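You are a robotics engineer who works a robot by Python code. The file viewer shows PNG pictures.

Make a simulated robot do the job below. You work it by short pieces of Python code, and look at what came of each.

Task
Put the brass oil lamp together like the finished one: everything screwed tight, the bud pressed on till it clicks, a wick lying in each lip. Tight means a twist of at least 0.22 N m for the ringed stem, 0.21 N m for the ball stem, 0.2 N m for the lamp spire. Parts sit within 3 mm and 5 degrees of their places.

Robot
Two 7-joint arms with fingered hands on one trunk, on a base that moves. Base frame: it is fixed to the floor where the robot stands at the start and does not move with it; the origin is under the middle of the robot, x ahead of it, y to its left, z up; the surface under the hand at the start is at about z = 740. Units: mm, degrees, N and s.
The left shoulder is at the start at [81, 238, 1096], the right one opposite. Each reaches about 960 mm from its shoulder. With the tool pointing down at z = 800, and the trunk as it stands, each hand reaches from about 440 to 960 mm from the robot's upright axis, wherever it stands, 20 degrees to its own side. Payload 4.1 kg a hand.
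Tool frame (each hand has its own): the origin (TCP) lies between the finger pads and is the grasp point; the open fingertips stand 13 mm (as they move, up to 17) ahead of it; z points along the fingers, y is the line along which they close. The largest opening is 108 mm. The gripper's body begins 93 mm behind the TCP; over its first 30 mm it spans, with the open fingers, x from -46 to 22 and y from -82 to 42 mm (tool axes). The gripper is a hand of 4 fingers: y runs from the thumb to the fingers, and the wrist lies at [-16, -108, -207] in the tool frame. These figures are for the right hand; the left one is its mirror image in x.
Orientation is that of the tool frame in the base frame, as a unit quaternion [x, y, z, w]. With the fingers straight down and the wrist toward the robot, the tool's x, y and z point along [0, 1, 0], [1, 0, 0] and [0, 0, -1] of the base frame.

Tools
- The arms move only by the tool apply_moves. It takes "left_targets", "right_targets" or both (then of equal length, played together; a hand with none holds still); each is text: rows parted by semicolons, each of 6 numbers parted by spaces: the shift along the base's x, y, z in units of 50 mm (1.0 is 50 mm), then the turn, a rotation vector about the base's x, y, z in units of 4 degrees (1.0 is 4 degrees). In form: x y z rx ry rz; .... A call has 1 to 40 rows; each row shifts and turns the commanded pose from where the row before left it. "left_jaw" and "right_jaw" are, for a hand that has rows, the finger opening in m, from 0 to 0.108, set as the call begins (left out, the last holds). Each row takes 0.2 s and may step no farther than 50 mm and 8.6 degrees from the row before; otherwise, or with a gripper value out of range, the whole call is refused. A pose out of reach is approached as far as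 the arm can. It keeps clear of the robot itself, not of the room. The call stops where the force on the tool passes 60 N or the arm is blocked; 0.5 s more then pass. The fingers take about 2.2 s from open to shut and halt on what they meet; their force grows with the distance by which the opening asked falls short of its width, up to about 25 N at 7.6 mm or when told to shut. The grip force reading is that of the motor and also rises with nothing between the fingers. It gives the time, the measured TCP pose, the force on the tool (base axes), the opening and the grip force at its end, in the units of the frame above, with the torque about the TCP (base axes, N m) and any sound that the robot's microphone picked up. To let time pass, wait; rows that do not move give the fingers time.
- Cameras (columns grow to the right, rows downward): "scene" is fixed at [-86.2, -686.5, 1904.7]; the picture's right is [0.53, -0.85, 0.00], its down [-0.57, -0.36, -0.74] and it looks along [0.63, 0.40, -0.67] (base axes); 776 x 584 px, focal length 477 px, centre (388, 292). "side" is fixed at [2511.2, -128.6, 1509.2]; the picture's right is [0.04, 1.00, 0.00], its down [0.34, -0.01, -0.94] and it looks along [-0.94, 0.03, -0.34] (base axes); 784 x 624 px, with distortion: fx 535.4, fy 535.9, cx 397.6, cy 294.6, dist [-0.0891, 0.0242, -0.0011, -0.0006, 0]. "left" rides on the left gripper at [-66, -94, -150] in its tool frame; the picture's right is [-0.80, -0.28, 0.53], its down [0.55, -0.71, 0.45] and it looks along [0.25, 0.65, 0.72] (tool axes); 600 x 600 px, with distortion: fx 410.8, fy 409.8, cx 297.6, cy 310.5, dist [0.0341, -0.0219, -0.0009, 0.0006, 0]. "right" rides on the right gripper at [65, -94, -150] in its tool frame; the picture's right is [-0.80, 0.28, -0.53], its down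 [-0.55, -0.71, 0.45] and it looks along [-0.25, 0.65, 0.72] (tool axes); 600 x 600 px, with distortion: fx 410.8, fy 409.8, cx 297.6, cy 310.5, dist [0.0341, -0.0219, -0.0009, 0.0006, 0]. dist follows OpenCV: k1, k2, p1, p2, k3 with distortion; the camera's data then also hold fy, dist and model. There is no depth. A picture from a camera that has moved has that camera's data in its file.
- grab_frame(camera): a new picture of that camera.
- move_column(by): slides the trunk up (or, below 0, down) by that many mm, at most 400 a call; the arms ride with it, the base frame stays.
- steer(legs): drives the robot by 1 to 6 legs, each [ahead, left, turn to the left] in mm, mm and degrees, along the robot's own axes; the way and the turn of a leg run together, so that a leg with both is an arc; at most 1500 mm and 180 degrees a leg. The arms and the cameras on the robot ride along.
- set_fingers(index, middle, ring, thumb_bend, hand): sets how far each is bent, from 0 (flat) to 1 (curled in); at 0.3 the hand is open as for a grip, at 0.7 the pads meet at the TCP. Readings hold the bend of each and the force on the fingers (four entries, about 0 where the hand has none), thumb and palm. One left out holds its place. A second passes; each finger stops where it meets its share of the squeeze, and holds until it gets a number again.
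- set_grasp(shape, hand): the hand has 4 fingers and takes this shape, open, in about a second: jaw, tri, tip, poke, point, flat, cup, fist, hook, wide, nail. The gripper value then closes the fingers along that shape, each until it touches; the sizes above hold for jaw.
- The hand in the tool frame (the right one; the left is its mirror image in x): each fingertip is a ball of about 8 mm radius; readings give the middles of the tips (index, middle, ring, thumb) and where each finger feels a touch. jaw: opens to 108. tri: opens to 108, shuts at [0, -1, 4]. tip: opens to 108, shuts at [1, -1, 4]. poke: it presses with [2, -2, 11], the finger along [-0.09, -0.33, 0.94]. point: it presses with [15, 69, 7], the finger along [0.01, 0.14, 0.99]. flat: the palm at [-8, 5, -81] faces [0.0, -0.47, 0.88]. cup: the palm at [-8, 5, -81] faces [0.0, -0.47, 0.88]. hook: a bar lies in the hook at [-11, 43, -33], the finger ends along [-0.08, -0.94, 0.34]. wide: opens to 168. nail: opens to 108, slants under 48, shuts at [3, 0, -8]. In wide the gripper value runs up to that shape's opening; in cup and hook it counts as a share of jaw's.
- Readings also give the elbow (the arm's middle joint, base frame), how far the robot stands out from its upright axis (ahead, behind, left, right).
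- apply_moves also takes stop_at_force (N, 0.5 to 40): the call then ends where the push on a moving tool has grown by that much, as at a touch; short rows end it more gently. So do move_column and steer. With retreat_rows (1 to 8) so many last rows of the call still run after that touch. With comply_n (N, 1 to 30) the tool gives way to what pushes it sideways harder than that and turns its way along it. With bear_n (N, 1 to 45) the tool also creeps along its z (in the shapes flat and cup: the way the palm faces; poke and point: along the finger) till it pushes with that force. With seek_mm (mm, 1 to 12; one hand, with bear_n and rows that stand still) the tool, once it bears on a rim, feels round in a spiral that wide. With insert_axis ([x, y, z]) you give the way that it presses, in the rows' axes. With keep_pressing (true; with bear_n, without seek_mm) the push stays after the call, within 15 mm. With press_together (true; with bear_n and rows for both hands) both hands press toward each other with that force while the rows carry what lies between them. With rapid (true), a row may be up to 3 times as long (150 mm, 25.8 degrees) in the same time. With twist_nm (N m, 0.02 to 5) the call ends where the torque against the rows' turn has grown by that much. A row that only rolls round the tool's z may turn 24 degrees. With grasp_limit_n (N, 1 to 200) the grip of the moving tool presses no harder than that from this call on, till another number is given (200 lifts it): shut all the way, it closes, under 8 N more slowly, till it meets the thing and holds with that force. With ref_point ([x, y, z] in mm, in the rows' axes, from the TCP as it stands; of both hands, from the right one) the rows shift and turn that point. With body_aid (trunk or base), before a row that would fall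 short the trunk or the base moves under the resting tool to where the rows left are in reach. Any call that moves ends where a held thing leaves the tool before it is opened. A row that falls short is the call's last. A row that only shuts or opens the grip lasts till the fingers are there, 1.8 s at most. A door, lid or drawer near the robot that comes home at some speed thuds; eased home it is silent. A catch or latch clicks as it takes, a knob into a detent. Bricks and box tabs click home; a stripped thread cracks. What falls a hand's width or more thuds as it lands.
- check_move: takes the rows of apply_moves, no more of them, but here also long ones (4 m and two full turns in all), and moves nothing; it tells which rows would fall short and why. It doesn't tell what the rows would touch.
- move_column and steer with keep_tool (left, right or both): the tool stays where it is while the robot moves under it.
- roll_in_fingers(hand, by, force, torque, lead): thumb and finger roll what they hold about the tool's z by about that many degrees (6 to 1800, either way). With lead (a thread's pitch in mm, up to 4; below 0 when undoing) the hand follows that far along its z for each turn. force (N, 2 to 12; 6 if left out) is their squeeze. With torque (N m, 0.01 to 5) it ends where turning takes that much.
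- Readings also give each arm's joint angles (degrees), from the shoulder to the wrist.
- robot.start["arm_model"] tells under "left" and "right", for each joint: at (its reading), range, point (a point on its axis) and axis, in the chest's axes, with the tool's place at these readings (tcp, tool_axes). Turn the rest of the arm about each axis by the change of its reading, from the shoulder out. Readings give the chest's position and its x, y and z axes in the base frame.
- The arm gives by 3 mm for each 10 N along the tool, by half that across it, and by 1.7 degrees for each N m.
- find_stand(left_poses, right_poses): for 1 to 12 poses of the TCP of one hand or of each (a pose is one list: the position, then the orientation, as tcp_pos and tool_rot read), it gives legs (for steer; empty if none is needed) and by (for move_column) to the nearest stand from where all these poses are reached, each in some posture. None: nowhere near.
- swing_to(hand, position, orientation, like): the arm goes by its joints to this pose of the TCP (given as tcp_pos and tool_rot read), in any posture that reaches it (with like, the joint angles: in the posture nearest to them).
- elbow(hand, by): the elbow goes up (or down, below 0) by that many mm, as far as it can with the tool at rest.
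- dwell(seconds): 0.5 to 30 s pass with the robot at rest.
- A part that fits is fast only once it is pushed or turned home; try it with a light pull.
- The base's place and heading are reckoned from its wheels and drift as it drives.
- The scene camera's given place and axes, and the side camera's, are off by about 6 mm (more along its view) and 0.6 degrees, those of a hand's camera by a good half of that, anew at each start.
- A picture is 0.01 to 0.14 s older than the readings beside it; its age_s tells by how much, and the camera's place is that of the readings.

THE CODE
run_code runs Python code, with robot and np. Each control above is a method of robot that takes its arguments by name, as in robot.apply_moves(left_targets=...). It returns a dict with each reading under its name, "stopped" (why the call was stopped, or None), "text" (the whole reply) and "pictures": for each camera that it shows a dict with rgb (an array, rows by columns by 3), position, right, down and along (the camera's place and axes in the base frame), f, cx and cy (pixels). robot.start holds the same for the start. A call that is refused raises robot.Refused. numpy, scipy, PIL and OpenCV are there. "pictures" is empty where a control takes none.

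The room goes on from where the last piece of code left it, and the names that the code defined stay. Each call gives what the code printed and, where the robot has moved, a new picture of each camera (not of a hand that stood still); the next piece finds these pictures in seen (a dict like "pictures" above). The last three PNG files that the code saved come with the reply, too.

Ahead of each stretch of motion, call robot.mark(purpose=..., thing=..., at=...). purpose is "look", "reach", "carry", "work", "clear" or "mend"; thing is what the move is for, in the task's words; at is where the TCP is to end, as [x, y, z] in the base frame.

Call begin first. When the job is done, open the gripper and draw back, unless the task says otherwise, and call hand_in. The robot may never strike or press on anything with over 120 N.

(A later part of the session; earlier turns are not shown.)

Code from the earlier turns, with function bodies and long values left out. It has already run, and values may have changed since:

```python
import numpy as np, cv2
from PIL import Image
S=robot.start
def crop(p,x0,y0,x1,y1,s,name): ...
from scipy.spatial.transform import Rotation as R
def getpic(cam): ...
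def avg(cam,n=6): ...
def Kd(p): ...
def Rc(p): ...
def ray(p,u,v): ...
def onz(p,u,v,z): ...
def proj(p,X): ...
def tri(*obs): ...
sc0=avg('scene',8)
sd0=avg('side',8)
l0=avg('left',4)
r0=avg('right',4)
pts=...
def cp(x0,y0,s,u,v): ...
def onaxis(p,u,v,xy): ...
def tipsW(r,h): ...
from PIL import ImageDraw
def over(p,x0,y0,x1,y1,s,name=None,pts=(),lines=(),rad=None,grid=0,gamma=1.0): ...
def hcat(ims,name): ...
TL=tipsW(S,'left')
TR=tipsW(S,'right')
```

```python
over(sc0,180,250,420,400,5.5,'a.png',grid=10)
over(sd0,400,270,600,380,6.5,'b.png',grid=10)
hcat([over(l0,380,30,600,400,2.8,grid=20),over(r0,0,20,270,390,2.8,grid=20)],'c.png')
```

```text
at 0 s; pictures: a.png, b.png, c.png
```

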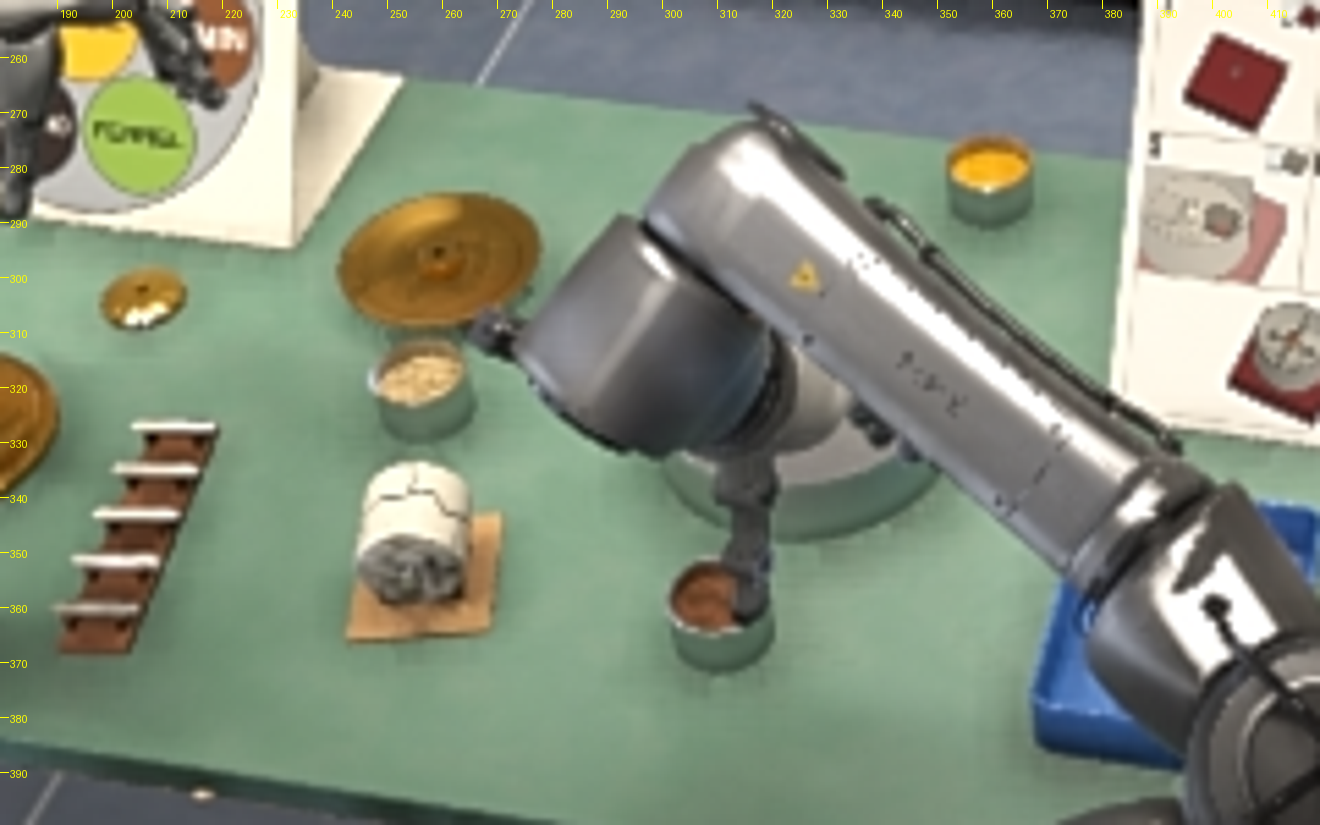

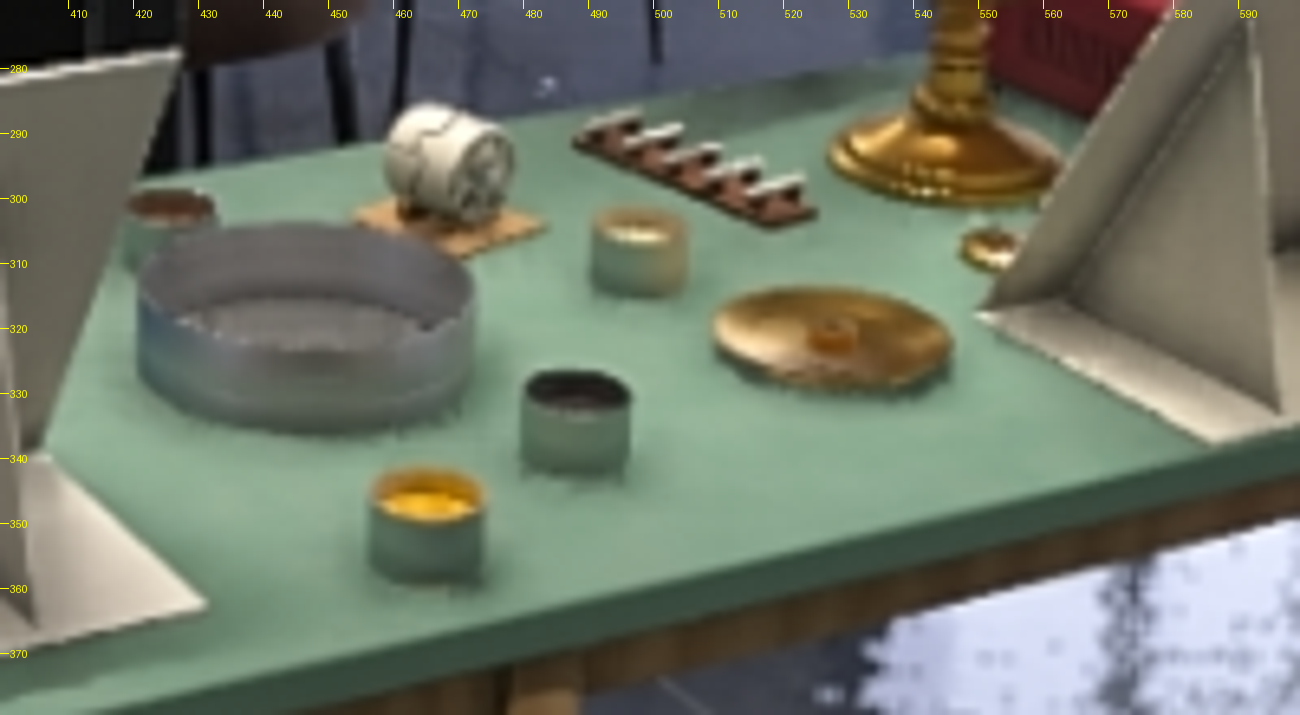

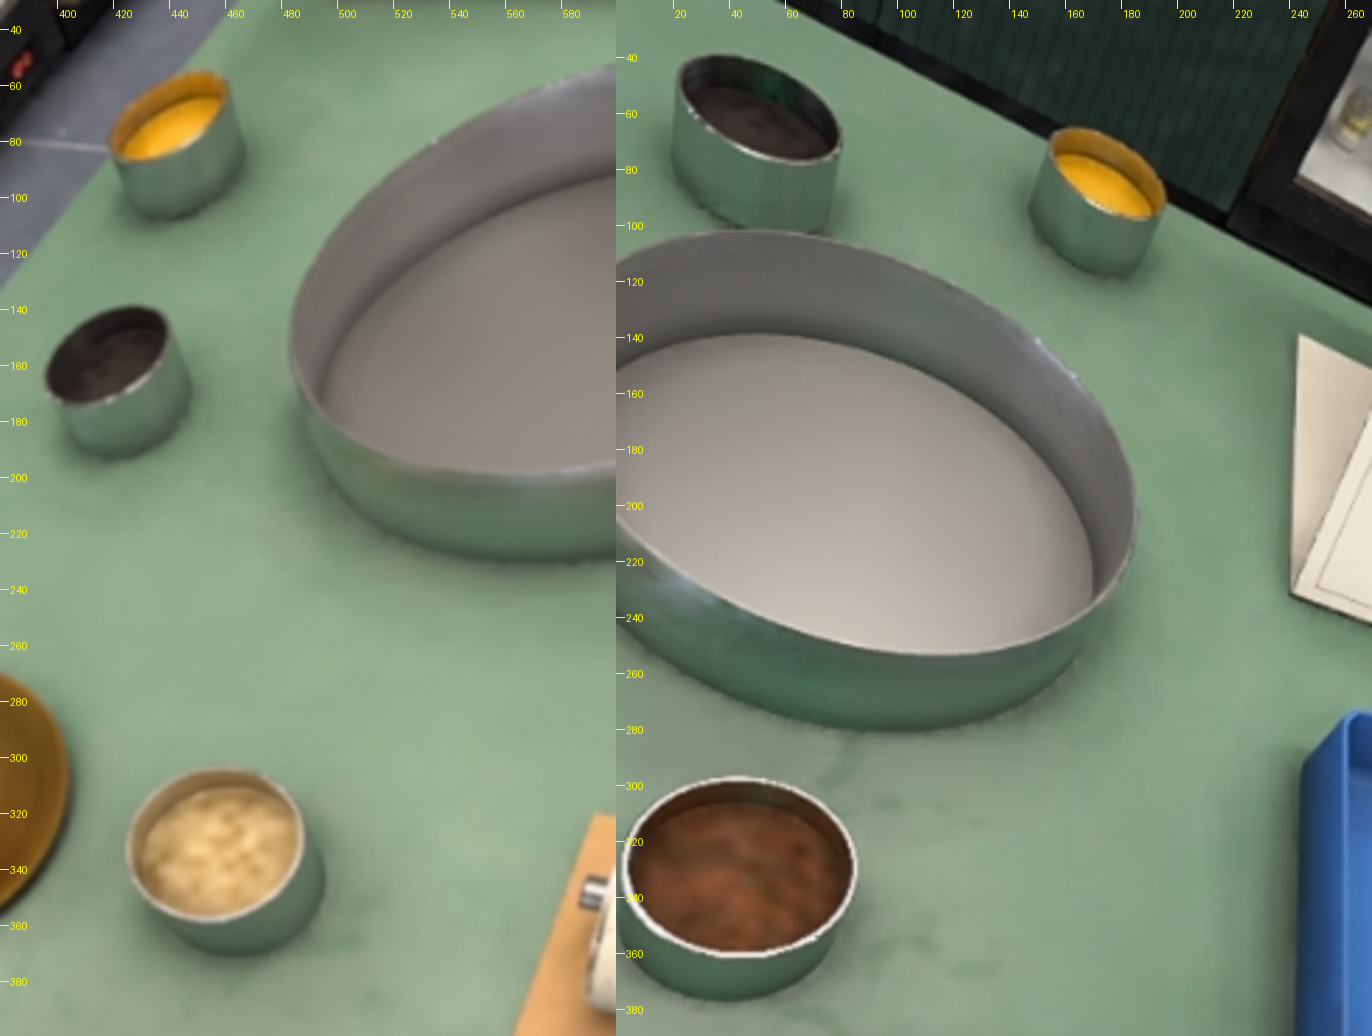

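```python
from scipy.optimize import least_squares
CAL={k:np.zeros(6) for k in ['scene','side','left','right']}
for p,k in [(sc0,'scene'),(sd0,'side'),(l0,'left'),(r0,'right')]: p['cam']=k
def cal(p,c=None):
    c=CAL[p['cam']] if c is None else c
    M=Rc(p); q=dict(p); q['position']=np.array(p['position'],float)+M.T@c[:3]
    M2=R.from_rotvec(np.radians(c[3:])).as_matrix().T@M
    q['right'],q['down'],q['along']=M2; return q
A=lambda u,v:cp(180,250,5.5,u,v); B=lambda u,v:cp(400,270,6.5,u,v)
CL=lambda u,v:cp(380,30,2.8,u,v); CR=lambda u,v:cp(0,20,2.8,u-616,v)
LM={ 'turm':[(sc0,*A(990,164)),(sd0,*B(427,493)),(l0,*CL(169,116)),(r0,*CR(1107,173))],
 'must':[(sd0,*B(577,389)),(l0,*CL(107,354)),(r0,*CR(759,108))],
 'cori':[(sc0,*A(419,374)),(sd0,*B(639,224)),(l0,*CL(216,843))],
 'cumin':[(sc0,*A(720,597)),(sd0,*B(171,205)),(r0,*CR(740,866))],
 'dishhole':[(sc0,*A(439,253)),(l0,349.0,313.0),(sd0,*B(833,325))],
 's2corner':[(sc0,*A(294,247)),(sd0,*B(975,316)),(l0,300.3,385.3)],
 's2back':[(sc0,*A(404,76)),(sd0,*B(1215,444))],
 's1corner':[(sc0,*A(1112,424)),(sd0,*B(48,456)),(r0,*CR(1291,593))],
 's1back':[(sd0,*B(208,604)),(r0,*CR(1299,334))],
 'w0a':[(sc0,*A(216,428)),(l0,*cp(150,230,2.4,667,567))],
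 'w0b':[(sc0,*A(132,426)),(l0,*cp(150,230,2.4,600,691))],
 'ringtop':[(sc0,*cp(520,310,11,632,165)),(sd0,*cp(170,300,8,341,340))],
 'balltop':[(sc0,*cp(520,310,11,513,560)),(sd0,*cp(170,300,8,419,152))],
 'spiretop':[(sc0,*cp(520,310,11,365,275)),(sd0,*cp(170,300,8,530,402))],
 'studtop':[(sc0,*cp(455,360,14,508,235)),(sd0,*cp(170,300,8,905,148))],
 'bc1':[(sc0,*cp(520,310,11,170,318)),(sd0,*cp(170,300,8,680,563))],
 'bc2':[(sc0,*cp(520,310,11,320,912)),(sd0,*cp(170,300,8,505,345))],
 'bc3':[(sc0,*cp(520,310,11,842,920)),(sd0,*cp(170,300,8,168,427))],
 'mdish':[(sc0,*cp(120,255,10,338,455)),(sd0,*cp(500,200,10,488,636))],
}
KN=[(sc0,TL[0],217.7,267.0),(sc0,TL[3],182.2,286.8),(sc0,TR[3],315.5,360),(sd0,TL[0],516.3,246.6),(sd0,TL[1],521.8,247.3),(sd0,TR[1],386.5,252.5),(sd0,TR[0],391.5,252),
    (l0,TL[0],287.5,290),(l0,TL[1],261,308.5),(l0,TL[3],340,547.5),(r0,TR[0],308.5,297),(r0,TR[1],335.5,315.5),(r0,TR[3],256,552)]
names=list(LM); ck=list(CAL)
x0=np.concatenate([np.zeros(24)]+[tri(*LM[n])[0] for n in names])
def res(x):
    C={k:x[6*i:6*i+6] for i,k in enumerate(ck)}; r=[]
    cc={id(p):cal(p,C[p['cam']]) for p in (sc0,sd0,l0,r0)}
    for k in ck:
        s=(np.array([5,5,10,.5,.5,.5]) if k in('scene','side') else np.array([2.5,2.5,4,.3,.3,.3])); r+=list(C[k]/s)
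    for i,n in enumerate(names):
        X=x[24+3*i:27+3*i]
        for p,u,v in LM[n]: r+=list((proj(cc[id(p)],X)[0]-[u,v])/0.5)
        if n in('s2corner','s2back','s1corner','s1back'): r.append((X[2]-742)/3)
    for p,X,u,v in KN: r+=list((proj(cc[id(p)],X)[0]-[u,v])/(0.8 if p['cam'] in('scene','side') else 2))
    return np.array(r)
so=least_squares(res,x0,loss='soft_l1'); print(so.cost)
for i,k in enumerate(ck): CAL[k]=so.x[6*i:6*i+6]; print(k,np.round(CAL[k],2).tolist())
for i,n in enumerate(names): print(n,so.x[24+3*i:27+3*i],tri(*[(cal(p),u,v) for p,u,v in LM[n]])[1])
sc=cal(sc0);sd=cal(sd0)
print('collar',onz(sc,*A(142,289),752),'bowl',onz(sd,664,301,755))
print('edge',onz(sc,749,472,740),onz(sc,0,360,740),onz(sc,*A(0,738),740))
print('foot edge',[onz(sc,*cp(455,360,14,u,v),744) for u,v in [(118,390),(838,470),(430,128),(530,722)]])
```

```text
13.469653626822403
scene [-2.07, -2.8, 15.04, 0.62, -0.3, -0.27]
side [-2.49, 1.73, 10.46, -0.19, 0.04, 0.12]
left [-0.21, 0.32, 2.09, -0.3, -0.14, -0.03]
right [-0.1, -0.8, 0.26, 0.1, 0.13, 0.51]
turm [1000.8  135.9  776.9] [1.0, 0.5, 0.6, 0.6]
must [884.8 231.1 777.6] [0.5, 0.2, 0.4]
cori [652.5 314.3 776.8] [0.6, 0.2, 0.5]
cumin [610.3  46.1 776.8] [1.4, 0.9, 0.8]
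dishhole [755.1 401.7 755.6] [0.2, 0.4, 0.3]
s2corner [714.2 497.5 742.2] [1.7, 1.0, 1.1]
s2back [891.2 571.3 741.9] [0.1, 0.1]
s1corner [873.6 -44.1 740.5] [2.5, 3.7, 1.2]
s1back [1045.6   26.8  743. ] [0.0, 0.0]
w0a [564.5 400.9 757.3] [0.5, 0.5]
w0b [537.3 442.7 759.4] [0.7, 0.7]
ringtop [1110.8 -609.3  853.6] [0.2, 0.2]
balltop [ 946.2 -624.9  857.4] [0.2, 0.2]
spiretop [1074.6 -555.   810.6] [0.1, 0.1]
studtop [ 821.7 -457.3  804.6] [0.8, 0.8]
bc1 [1088.9 -503.7  750.8] [1.1, 1.1]
bc2 [ 900.6 -613.5  752.2] [0.7, 0.7]
bc3 [ 972.8 -730.9  752. ] [0.0, 0.0]
mdish [468.5 554.3 878.3] [0.0, 0.0]
collar [628.5 542.1 752. ] bowl [ 595.5 1002.4  755. ]
edge [  943.1 -1127.6   740. ] [ 99.9 890.1 740. ] [343.3 336.  740. ]
foot edge [array([ 787.8, -391.1,  744. ]), array([ 850.6, -528.1,  744. ]), array([ 889.8, -417.9,  744. ]), array([ 757.3, -498.5,  744. ])]
at 0 s; pictures: none, as the robot has not moved
```

```python
AM=S['arm_model']
def fk(h,q,joints=False):
    m=AM[h]; Rm=np.eye(3); t=np.zeros(3); J=[];Ax=[]
    for i in range(7):
        p=np.array(m['point'][i]); a=np.array(m['axis'][i]); a=a/np.linalg.norm(a)
        J.append(Rm@p+t); Ax.append(Rm@a)
        Ri=R.from_rotvec(a*np.radians(q[i]-m['at'][i])).as_matrix()
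        t=Rm@(p-Ri@p)+t; Rm=Rm@Ri
    P=Rm@np.array(m['tcp'])+t; O=Rm@np.array(m['tool_axes']).T
    return (P,O,np.array(J),np.array(Ax)) if joints else (P,O)
def ik(h,P,O,q0,it=60,marg=4):
    rg=np.array(AM[h]['range']); lo=rg[:,0]+marg; hi=rg[:,1]-marg; q=np.clip(np.array(q0,float),lo,hi)
    for k in range(it):
        p,o,J,Ax=fk(h,q,True)
        e=np.concatenate([(P-p)/300,R.from_matrix(O@o.T).as_rotvec()])
        if np.linalg.norm(e)<1e-3: return q,True
        Jm=np.vstack([np.cross(Ax,p-J).T/300,Ax.T]); w=np.ones(7)
        for _ in range(3):
            Jw=Jm*w; dq=np.degrees(w*(Jw.T@np.linalg.solve(Jw@Jw.T+1e-3*np.eye(6),e)))
            bad=((q<=lo+1e-6)&(dq<0))|((q>=hi-1e-6)&(dq>0))
            if not bad.any(): break
            w[bad]=0
        dq*=min(1,15/max(1e-9,abs(dq).max())); q=np.clip(q+dq,lo,hi)
    return q,False
def Odown(yaw,tiltx=0,tilty=0):
    # yaw: direction of tool y (thumb->fingers) from base x; tilts about the tool's own x and y
    O=R.from_euler('z',yaw,degrees=True).as_matrix()@np.array([[0,1,0],[1,0,0],[0,0,-1.]]).T
    return O@R.from_euler('x',tiltx,degrees=True).as_matrix()@R.from_euler('y',tilty,degrees=True).as_matrix()
TH=22.7; nv=np.array([np.cos(np.radians(TH)),np.sin(np.radians(TH))]); av=np.array([-nv[1],nv[0]])
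def tochest(st,P,O):
    x,y,hd,z=st; Rz=R.from_euler('z',hd,degrees=True).as_matrix()
    return Rz.T@(np.array(P,float)-[x,y,z]),Rz.T@O
def yawrange(h,st,P,step=15):
    ok=[];q0=np.array(AM[h]['at'])
    for sgn in (1,-1):
        q=q0.copy()
        for y in range(0 if sgn>0 else -step,sgn*181,sgn*step):
            q2,g=ik(h,*tochest(st,P,Odown(st[2]+y)),q,it=40)
            if not g: q2,g=ik(h,*tochest(st,P,Odown(st[2]+y)),q0,it=40)
            if g: ok.append(round(st[2]+y)); q=q2
    return sorted(ok)
import time
for a_,n_,z_ in [(-450,110,1094),(-520,110,1094),(-480,110,1200)]:
    xy=a_*av+n_*nv; st=(xy[0],xy[1],TH,z_); print('stand',st)
    for h,nm,P in [('left','collar',(628,542,748)),('left','dish',(755,402,752)),('left','w0',(551,422,757)),('left','foot',(822,-457,800)),('left','bowl',(822,-457,980)),('right','ring',(1111,-609,810)),('right','foot',(822,-457,850)),('right','top',(822,-457,1070))]:
        r=yawrange(h,st,P); print('  ',h,nm,(r[0],r[-1],len(r)) if r else None)
```

```text
stand (np.float64(275.1369088861305), np.float64(-372.6924755996358), 22.7, 1094)
   left collar (23, 128, 8)
   left dish (-22, 128, 11)
   left w0 (-157, 203, 20)
   left foot (-142, 68, 15)
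   left bowl (-142, 83, 16)
   right ring (-112, 8, 9)
   right foot (-157, 53, 15)
   right top (-157, 203, 17)
stand (np.float64(302.1503318488328), np.float64(-437.27014186157305), 22.7, 1094)
   left collar (53, 98, 4)
   left dish (8, 113, 8)
   left w0 (-37, 188, 16)
   left foot (-157, 98, 18)
   left bowl (-157, 113, 19)
   right ring (-127, 23, 11)
   right foot (-157, 68, 16)
   right top (-157, 203, 18)
stand (np.float64(286.71409015586005), np.float64(-400.3686182833232), 22.7, 1200)
   left collar (53, 83, 3)
   left dish (8, 113, 8)
   left w0 (-37, 173, 15)
   left foot (-142, 68, 15)
   left bowl (-157, 98, 18)
   right ring (-112, 83, 12)
   right foot (-157, 83, 17)
   right top (-157, 53, 15)
at 0 s; pictures: none, as the robot has not moved
```

```python
def show(r,hs=('left','right')):
    print('t',r['clock'],'stopped:',r['stopped'],'| base',r['robot x, y, heading'],'chest',r['chest position'])
    for h in hs:
        if h+'_tcp_pos' not in r: continue
        O=R.from_quat(r[h+'_tool_rot']).as_matrix()
        print(h,'tcp',r[h+'_tcp_pos'],'yaw %.1f'%np.degrees(np.arctan2(O[1,1],O[0,1])),'z',np.round(O[:,2],3).tolist(),'F',r[h+'_contact_force'],'T',r[h+'_torque'],'gap',r[h+'_finger_gap'],'grip',r[h+'_grasp_force'],r[h+'_shape'])
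        print('   ff',r[h+'_finger forces'],'tips',r[h+'_fingertips'],'q',r[h+'_joint angles'],'elb',r[h+'_elbow'])
    known=set(S.keys())
    ex={k:v for k,v in r.items() if k not in known}
    if ex: print('   extra',ex)
robot.mark(purpose='reach',thing='lamp collar',at=[634,199,992])
r=robot.steer(legs=[[196,-424,22.7]])
show(r); print(r['text'][-400:])
```

```text
t 2.9 stopped: None | base [269.4, -371.3, 21.4] chest [273.4, -367.7, 1093.4]
left tcp [643.0, 194.3, 993.3] yaw 21.6 z [-0.001, -0.004, -1.0] F [-0.4, -0.2, -0.2] T [-0.05, -0.01, 0.01] gap 107.4 grip 0.0 jaw
   ff [0.0, 0.0, 0.0, 0.0, 0.1, 0.1] tips [[-9.0, 61.9, 3.9], [10.3, 62.2, 3.7], [28.6, 61.8, -0.5], [7.2, -60.8, 1.5]] q [29.2, 69.5, -2.2, 132.0, 64.7, -97.3, 47.4] elb [265.9, 252.7, 1003.9]
right tcp [819.0, -253.1, 977.1] yaw 21.3 z [-0.001, -0.004, -1.0] F [-0.3, 0.7, 0.3] T [-0.05, 0.0, -0.01] gap 107.5 grip 0.2 jaw
   ff [0.0, 0.1, 0.0, 0.1, 0.1, 0.0] tips [[9.0, 61.4, 4.4], [-10.2, 61.7, 4.0], [-28.2, 61.9, 0.2], [-6.9, -61.1, 1.9]] q [82.2, 53.3, -55.6, 116.7, -115.9, 95.0, -104.1] elb [817.5, -628.2, 1146.1]
.2, 61.9, 0.2], [-6.9, -61.1, 1.9]]
right_joint angles: [82.2, 53.3, -55.6, 116.7, -115.9, 95.0, -104.1]
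right_elbow: [817.5, -628.2, 1146.1]
trunk travel left (down, up): [-600.0, 340.0]
robot x, y, heading: [269.4, -371.3, 21.4]
stands out: [635.0, 289.0, 669.0, 507.0]
chest position: [273.4, -367.7, 1093.4]
chest axes: [[0.9315, 0.3637, -0.0032], [-0.3637, 0.9315, -0.002], [0.0022, 0.003, 1.0]]
at 3 s; pictures: scene, right, left, side
```

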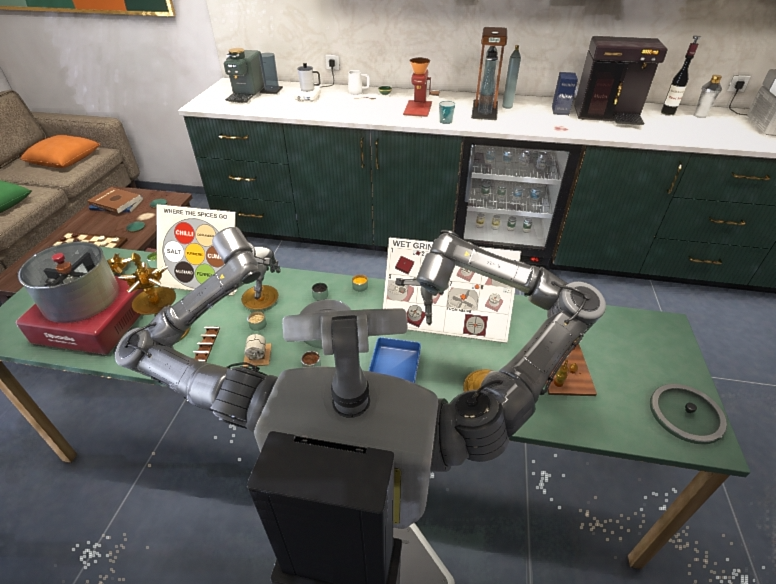

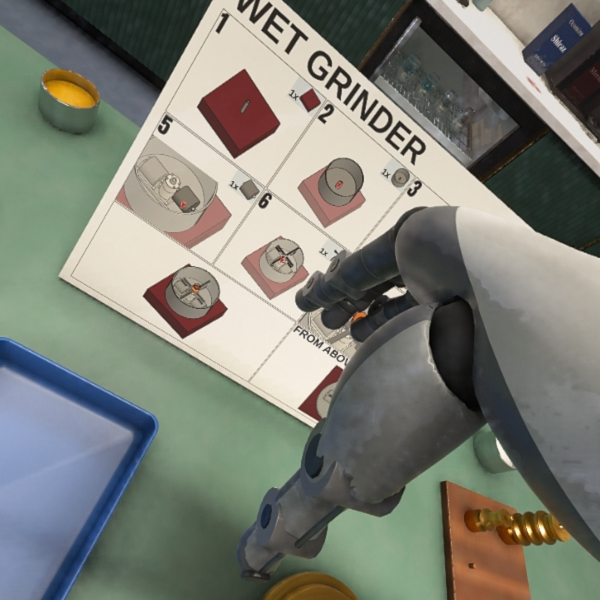

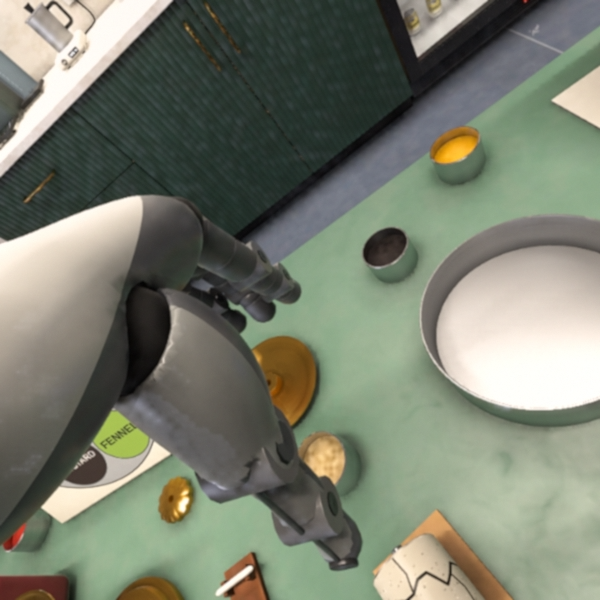

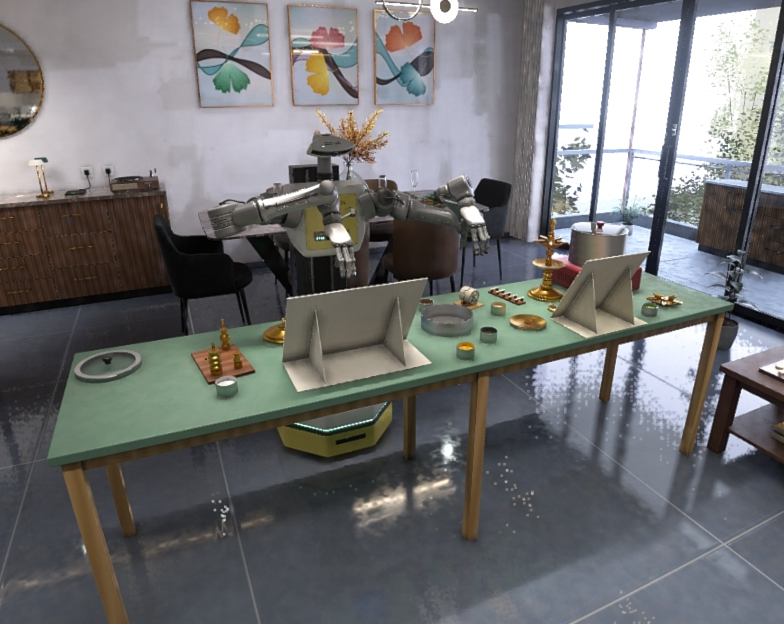

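```python
def pic(cam,n=4):
    p=avg(cam,n); p['cam']=cam; return p
r1s=r
sc1=pic('scene',6); sd1=pic('side',6); l1=pic('left'); r1=pic('right')
hcat([over(sc1,105,235,195,325,9,grid=10),over(sd1,520,205,580,310,7.7,grid=10)],'a.png')
hcat([over(cal(l1),140,460,280,600,5,grid=10,pts=[(628.5,542.1,752),(564.5,400.9,757.3),(537.3,442.7,759.4)]),over(cal(r1),430,460,590,600,5,grid=10,pts=[(1110.8,-609.3,853.6),(1074.6,-555,810.6),(1088.9,-503.7,750.8)])],'b.png')
hcat([over(cal(l1),340,80,600,300,2.8,grid=20,pts=[(1000.8,135.9,776.9),(884.8,231.1,777.6),(1045.6,26.8,743)]),over(cal(r1),20,50,200,300,2.8,grid=20,pts=[(1000.8,135.9,776.9),(873.6,-44.1,740.5)])],'c.png')
```

```text
at 3 s; pictures: a.png, b.png, c.png
```

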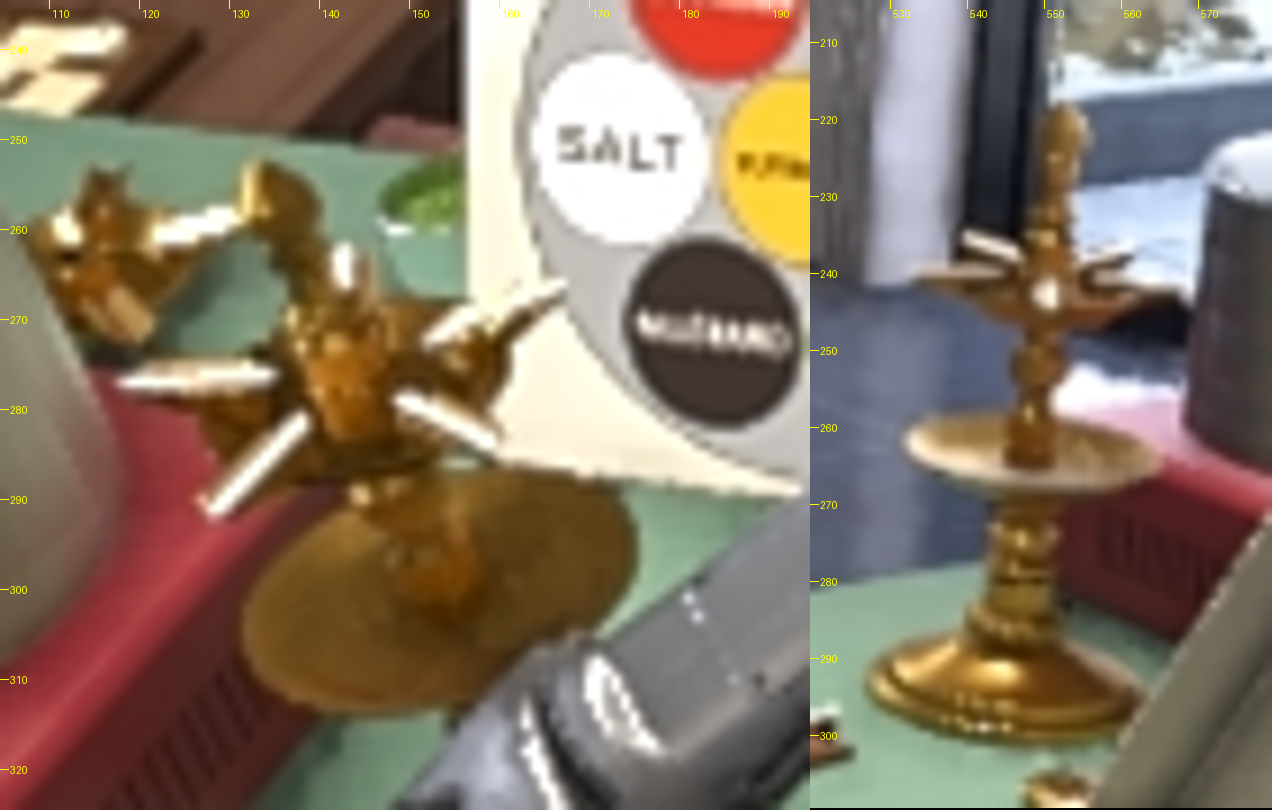

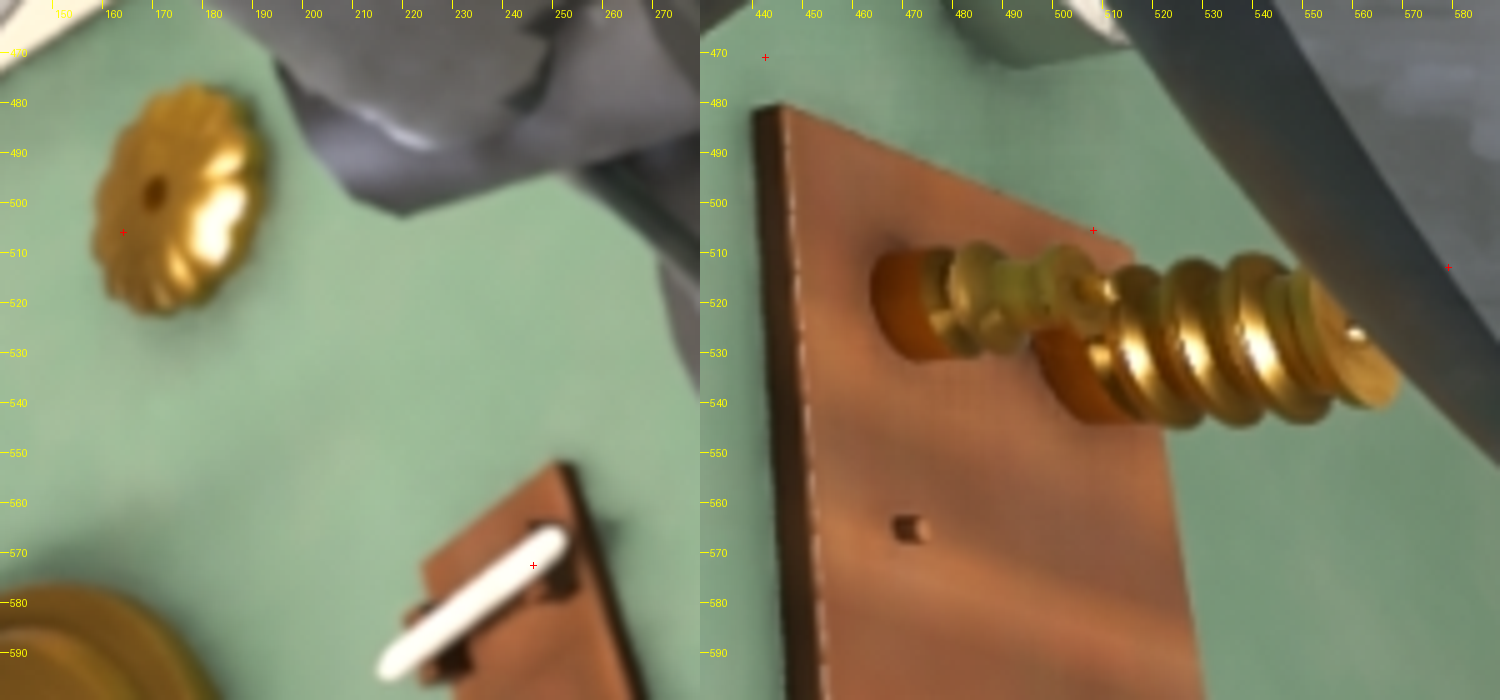

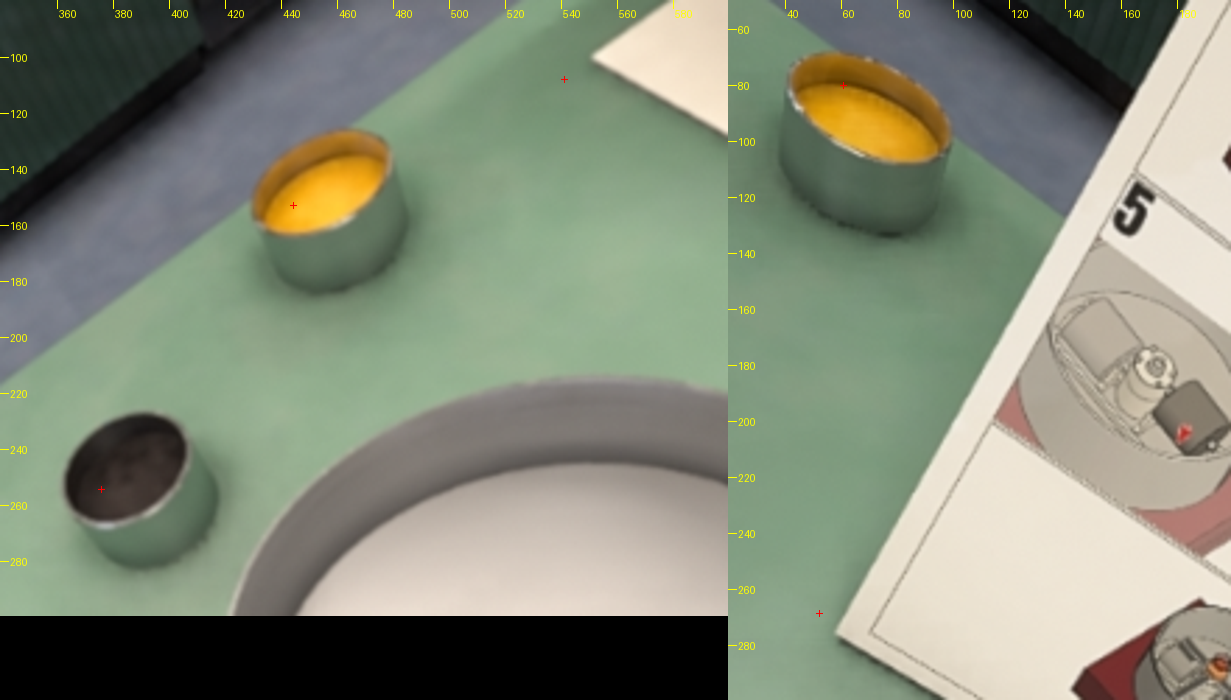

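```python
for p in (sc0,sd0,l0,r0,sc1,sd1): p['st']=0
l1['st']=1;r1['st']=1
STD={0:np.zeros(3),1:np.zeros(3)}   # odometry -> world, per stand
def Tw(d):
    Rz=R.from_euler('z',d[2],degrees=True).as_matrix(); c=np.array([700,-100,0.]); return Rz,c-Rz@c+np.array([d[0],d[1],0])
def towor(p,d):
    Rz,t=Tw(d); q=dict(p); q['position']=Rz@p['position']+t
    for k in('right','down','along'): q[k]=Rz@p[k]
    return q
def w2o(X,k): Rz,t=Tw(STD[k]); return Rz.T@(np.array(X,float)-t)
def o2w(X,k): Rz,t=Tw(STD[k]); return Rz@np.array(X,float)+t
L1=lambda u,v:cp(140,460,5,u,v); R1=lambda u,v:cp(430,460,5,u-700,v); L2=lambda u,v:cp(340,80,2.8,u,v); R2=lambda u,v:cp(20,50,2.8,u-728,v)
LM['turm']+=[(l1,*L2(322,182)),(r1,*R2(869,107))]
LM['must']+=[(l1,*L2(126,470))]
LM['s1back']+=[(l1,*L2(592,57))]
LM['s1corner']+=[(r1,*R2(836,635))]
LM['w0a']+=[(l1,*L1(562,533))]; LM['w0b']+=[(l1,*L1(382,675))]
LM['bc1']+=[(r1,*R1(782,104))]
LM['spiretop']+=[(r1,*R1(1112,292))]
LM['collarhole']=[(sc0,*A(142,289)),(l1,*L1(154,192))]
def BA():
    names=list(LM); ck=list(CAL); sk=[k for k in STD if k>0]
    pics={id(p):p for n in names for p,u,v in LM[n]}; pics.update({id(p):p for p,X,u,v in KN})
    def cams(C,D): return {i:towor(cal(p,C[p['cam']]),D[p['st']]) for i,p in pics.items()}
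    c0=cams(CAL,STD); n0=24+3*len(sk)
    x0=np.concatenate([CAL[k] for k in ck]+[STD[k] for k in sk]+[tri(*[(c0[id(p)],u,v) for p,u,v in LM[n]])[0] for n in names])
    def res(x):
        C={k:x[6*i:6*i+6] for i,k in enumerate(ck)}; D={0:np.zeros(3)}; D.update({k:x[24+3*i:27+3*i] for i,k in enumerate(sk)}); cc=cams(C,D); r=[]
        for k in ck:
            s=(np.array([5,5,10,.5,.5,.5]) if k in('scene','side') else np.array([2.5,2.5,4,.3,.3,.3])); r+=list(C[k]/s)
        for i,n in enumerate(names):
            X=x[n0+3*i:n0+3+3*i]
            for p,u,v in LM[n]: r+=list((proj(cc[id(p)],X)[0]-[u,v])/0.6)
        for p,X,u,v in KN: r+=list((proj(cc[id(p)],X)[0]-[u,v])/(0.8 if p['cam'] in('scene','side') else 2))
        return np.array(r)
    so=least_squares(res,x0,loss='soft_l1',x_scale='jac',max_nfev=40); print('cost',so.cost)
    for i,k in enumerate(ck): CAL[k]=so.x[6*i:6*i+6]; print(k,np.round(CAL[k],2).tolist())
    for i,k in enumerate(sk): STD[k]=so.x[24+3*i:27+3*i]; print('stand',k,np.round(STD[k],2).tolist())
    return {n:so.x[n0+3*i:n0+3+3*i] for i,n in enumerate(names)}
W=BA()
for n in W: print(n,W[n],'odo',w2o(W[n],1))
```

```text
cost 17.898135086858446
scene [-1.55, -2.24, 16.45, 0.63, -0.33, -0.22]
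side [-2.69, 2.59, 12.9, -0.15, 0.04, 0.07]
left [-0.16, 0.92, 2.23, -0.18, -0.12, 0.12]
right [-0.72, -0.59, 0.59, 0.15, 0.33, 0.43]
stand 1 [-1.23, 8.23, 0.66]
turm [1000.   134.8  777.8] odo [1003.9  123.   777.8]
must [885.5 230.2 777.1] odo [890.5 219.8 777.1]
cori [652.1 314.3 777.1] odo [658.  306.6 777.1]
cumin [610.6  45.1 777.3] odo [613.4  37.8 777.3]
dishhole [754.7 401.3 756.2] odo [761.7 392.4 756.2]
s2corner [714.  496.9 743.2] odo [722.  488.5 743.2]
s2back [890.6 570.6 742.5] odo [899.5 560.2 742.5]
s1corner [871.7 -44.8 742.2] odo [873.5 -55.  742.2]
s1back [1047.2   26.6  743.5] odo [1049.8   14.3  743.5]
w0a [564.  400.8 758.7] odo [571.  394.1 758.7]
w0b [537.8 443.4 758.4] odo [545.2 437.  758.4]
ringtop [1109.9 -608.7  853. ] odo [1105.1 -621.7  853. ]
balltop [ 945.4 -624.3  856.9] odo [ 940.5 -635.3  856.9]
spiretop [1073.1 -554.5  809.7] odo [1069.  -567.   809.7]
studtop [ 821.  -456.8  804.3] odo [ 818.  -466.4  804.3]
bc1 [1088.8 -502.5  750.3] odo [1085.3 -515.2  750.3]
bc2 [ 899.9 -612.8  751.8] odo [ 895.1 -623.3  751.8]
bc3 [ 971.9 -730.1  751.5] odo [ 965.8 -741.4  751.5]
mdish [468.4 553.5 879. ] odo [477.2 547.9 879. ]
collarhole [630.2 544.9 749.4] odo [638.8 537.4 749.4]
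at 3 s; pictures: none, as the robot has not moved
```

```python
from scipy.spatial.transform import Slerp
CUR=dict(r1s)
def upd(r):
    CUR.update({k:v for k,v in r.items() if k in S}); return r
def pose(h): return np.array(CUR[h+'_tcp_pos'],float),R.from_quat(CUR[h+'_tool_rot']).as_matrix()
def yawof(O): return np.degrees(np.arctan2(O[1,1],O[0,1]))
def dense(P0,O0,wps,rnd=40):
    Ps=[P0];Os=[O0]
    for P,O in wps: Ps.append(np.array(P,float)); Os.append(Os[-1] if O is None else O)
    X=[];Q=[]
    for i in range(len(Ps)-1):
        rv=R.from_matrix(Os[i+1]@Os[i].T).as_rotvec(); L=max(np.linalg.norm(Ps[i+1]-Ps[i]),np.degrees(np.linalg.norm(rv))*5.5,1e-3)
        n=max(2,int(L*2))
        t=np.arange(n)/n
        X+=list(Ps[i]+np.outer(t,Ps[i+1]-Ps[i])); Q+=list((R.from_rotvec(np.outer(t,rv))*R.from_matrix(Os[i])).as_quat())
    X.append(Ps[-1]);Q.append(R.from_matrix(Os[-1]).as_quat()); X=np.array(X);Q=np.array(Q)
    for i in range(1,len(Q)):
        if Q[i]@Q[i-1]<0: Q[i]=-Q[i]
    if len(wps)>1 and rnd>0:
        Z=np.hstack([X,Q]); cs=np.vstack([np.zeros(7),np.cumsum(Z,0)]); N=len(Z); i=np.arange(N); w=np.minimum(np.minimum(i,N-1-i),int(rnd*2))
        Z=(cs[i+w+1]-cs[i-w])/(2*w+1)[:,None]; X=Z[:,:3];Q=Z[:,3:]
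    return X,R.from_quat(Q)
def plan(h,wps,v=40,w=7,n=None,rnd=40,start=None):
    P0,O0=pose(h) if start is None else start
    X,Q=dense(P0,O0,wps,rnd)
    ds=np.maximum(np.linalg.norm(np.diff(X,axis=0),axis=1)/v,np.degrees((Q[1:]*Q[:-1].inv()).magnitude())/w)+1e-9
    s=np.concatenate([[0],np.cumsum(ds)])
    def prof(n):
        i=np.arange(n); return np.minimum(1,np.minimum((i+1)*0.4,(n-i)*0.33))
    if n is None:
        n=1
        while prof(n).sum()<s[-1]: n+=1
    u=np.concatenate([[0],np.cumsum(prof(n))]); u=u/u[-1]*s[-1]
    Xs=np.array([np.interp(u,s,X[:,k]) for k in range(3)]).T; Qs=Slerp(s,Q)(np.clip(u,0,s[-1]))
    rows=np.hstack([np.diff(Xs,axis=0)/50,np.degrees((Qs[1:]*Qs[:-1].inv()).as_rotvec())/4])
    return rows
def txt(rows): return '; '.join(' '.join('%.4f'%x for x in r) for r in rows)
def mk(left=None,right=None,v=40,w=7,rnd=40,tail=0):
    W_={h:x for h,x in (('left',left),('right',right)) if x is not None}
    n=max(len(plan(h,x,v,w,rnd=rnd)) for h,x in W_.items())
    return {h+'_targets':txt(np.vstack([plan(h,x,v,w,n,rnd),np.zeros((tail,6))])) for h,x in W_.items()}
def go(left=None,right=None,v=40,w=7,rnd=40,tail=0,**kw):
    r=upd(robot.apply_moves(**mk(left,right,v,w,rnd,tail),**kw)); show(r,[h for h,x in (('left',left),('right',right)) if x is not None]); return r
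def chk(left=None,right=None,v=40,w=7,rnd=40):
    r=robot.check_move(**mk(left,right,v,w,rnd)); print(r['text'])
# hand camera model in the tool frame
HC={}
for h,p in (('left',l1),('right',r1)):
    P,O=pose(h); HC[h]=(O.T@(p['position']-P),Rc(p)@O)
def vcam(h,P,O):
    p=dict(l1 if h=='left' else r1); p['position']=np.array(P)+O@HC[h][0]; p['right'],p['down'],p['along']=HC[h][1]@O.T; return cal(p)
MASK=np.array([(296,295),(310,272),(345,250),(397,228),(410,210),(460,205),(600,250),(600,565),(545,505),(485,420),(450,455),(405,490),(390,516),(345,510),(320,560),(270,562),(268,583),(240,578),(238,545),(265,490),(303,470),(305,430),(335,390),(360,340),(330,330)],np.float32)
def vis(h,P,O,pts):
    c=vcam(h,P,O); out=[]
    for nm,X in pts.items():
        q=proj(c,X)[0]; qq=(q[0],q[1]) if h=='right' else (596-q[0],q[1]-(-4))
        d=-cv2.pointPolygonTest(MASK,(float(qq[0]),float(qq[1])),True); e=min(q[0],q[1],600-q[0],600-q[1])
        out.append('%s(%d,%d) m%d d%d'%(nm,q[0],q[1],min(d,e),np.linalg.norm(np.array(X)-c['position'])))
    print(h,P,'%.0f'%yawof(O),' | '.join(out))
LP={'collar':(639,537,749),'mcollar':(477,548,790),'mbowl':(477,548,975),'mtop':(477,548,1075),'dish':(762,392,756)}
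for P,y in [((635,380,930),78),((630,430,880),78),((630,470,840),78),((637,525,800),78),((610,380,900),90),((600,340,930),95)]: vis('left',P,Odown(y),LP)
RP={'stud':(818,-466,804),'ring':(1105,-622,826),'ringb':(1105,-622,752),'ball':(940,-635,824),'spire':(1069,-567,809)}
for P,y in [((860,-450,940),0),((830,-470,920),-20),((800,-480,900),-30),((900,-520,930),-20),((1000,-590,920),-25),((1070,-615,900),-30),((1105,-622,880),-30)]: vis('right',P,Odown(y),RP)
```

```text
left (635, 380, 930) 78 collar(327,334) m49 d423 | mcollar(186,419) m-49 d446 | mbowl(-10,352) m-10 d356 | mtop(-211,280) m-211 d341 | dish(543,337) m56 d353
left (630, 430, 880) 78 collar(332,342) m59 d353 | mcollar(162,445) m-14 d382 | mbowl(-113,371) m-113 d303 | mtop(-353,278) m-353 d302 | dish(617,351) m-17 d294
left (630, 470, 840) 78 collar(333,355) m69 d297 | mcollar(131,479) m31 d335 | mbowl(-253,404) m-253 d270 | mtop(1241,332) m-641 d283 | dish(710,376) m-110 d250
left (637, 525, 800) 78 collar(340,402) m55 d236 | mcollar(78,564) m35 d289 | mbowl(-117,414) m-117 d243 | mtop(3308192,-135700) m-3307592 d273 | dish(901,471) m-301 d210
left (610, 380, 900) 90 collar(361,286) m61 d392 | mcollar(202,351) m-37 d418 | mbowl(4,247) m-4 d337 | mtop(-202,136) m-202 d330 | dish(613,323) m-13 d323
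left (600, 340, 930) 95 collar(381,262) m86 d437 | mcollar(234,313) m-21 d458 | mbowl(79,208) m10 d370 | mtop(-73,104) m-73 d355 | dish(603,304) m-3 d362
right (860, -450, 940) 0 stud(179,532) m59 d302 | ring(422,320) m-65 d490 | ringb(378,345) m-19 d533 | ball(417,463) m-13 d404 | spire(370,323) m-19 d450
right (830, -470, 920) -20 stud(190,470) m75 d285 | ring(361,212) m28 d484 | ringb(323,249) m12 d525 | ball(387,345) m-28 d397 | spire(313,227) m35 d443
right (800, -480, 900) -30 stud(186,415) m107 d270 | ring(322,144) m105 d484 | ringb(287,190) m81 d522 | ball(365,276) m-32 d390 | spire(275,164) m109 d440
right (900, -520, 930) -20 stud(68,613) m-13 d279 | ring(322,250) m11 d418 | ringb(285,286) m13 d467 | ball(344,413) m-21 d346 | spire(265,270) m38 d384
right (1000, -590, 920) -25 stud(15,726) m-126 d295 | ring(252,305) m44 d320 | ringb(215,343) m94 d379 | ball(280,550) m-11 d285 | spire(172,345) m133 d299
right (1070, -615, 900) -30 stud(13383,-27167) m-27167 d323 | ring(230,378) m90 d263 | ringb(189,411) m109 d328 | ball(286,720) m-120 d270 | spire(129,449) m129 d251
right (1105, -622, 880) -30 stud(869857,-2122905) m-2122905 d334 | ring(240,427) m64 d233 | ringb(192,454) m80 d300 | ball(311,849) m-249 d264 | spire(122,520) m79 d226
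at 3 s; pictures: none, as the robot has not moved
```

```python
LW=[((605,345,930),Odown(92))]; RW=[((830,-475,910),Odown(-25))]
chk(LW+[((639,537,800),Odown(90)),((639,537,752),None)],RW+[((1105,-622,900),Odown(-25)),((1105,-622,815),None)])
robot.mark(purpose='reach',thing='lamp collar and ringed stem',at=[605,345,930])
upd(robot.set_grasp(shape='tri',hand='left')); upd(robot.set_grasp(shape='tip',hand='right'))
r=go(LW,RW,left_jaw=0.076,right_jaw=0.066)
```

```text
every row is in reach
left fingertips at the last pose, as now bent (base frame): [[648.0, 595.0, 749.0], [629.0, 596.0, 749.0], [611.0, 596.0, 753.0], [631.0, 473.0, 751.0]]
right fingertips at the last pose, as now bent (base frame): [[1165.0, -641.0, 811.0], [1158.0, -659.0, 811.0], [1150.0, -675.0, 815.0], [1047.0, -604.0, 813.0]]
t 8.3 stopped: None | base [269.3, -371.3, 21.4] chest [274.1, -369.9, 1090.8]
left tcp [604.4, 343.3, 932.2] yaw 91.6 z [0.004, 0.0, -1.0] F [0.5, -1.1, 0.4] T [0.02, -0.01, 0.01] gap 75.2 grip 0.0 tri
   ff [0.0, 0.1, 0.0, 0.0, 0.0, 0.0] tips [[-8.9, 45.1, 3.7], [10.3, 44.6, 4.1], [27.2, -7.7, -59.2], [5.0, -45.6, 3.0]] q [39.8, 83.8, -35.7, 116.6, 54.4, -104.5, 106.4] elb [249.7, 263.3, 1087.0]
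right tcp [829.7, -475.0, 911.0] yaw -24.7 z [0.001, 0.006, -1.0] F [-0.2, 0.5, -0.1] T [-0.04, -0.01, -0.01] gap 67.2 grip 0.0 tip
   ff [0.0, 0.0, 0.0, 0.1, 0.0, 0.0] tips [[0.4, 40.2, 4.0], [-10.4, -3.6, -51.1], [-26.8, -7.1, -59.1], [-4.0, -40.4, 3.1]] q [71.3, 77.0, -59.5, 131.3, -115.9, 105.6, -68.7] elb [753.1, -774.6, 1148.8]
   extra {"left joints allow a turn about the tool's z of": [260.0, -70.0], "right joints allow a turn about the tool's z of": [270.0, -80.0]}
at 8 s; pictures: scene, right, left, side
```

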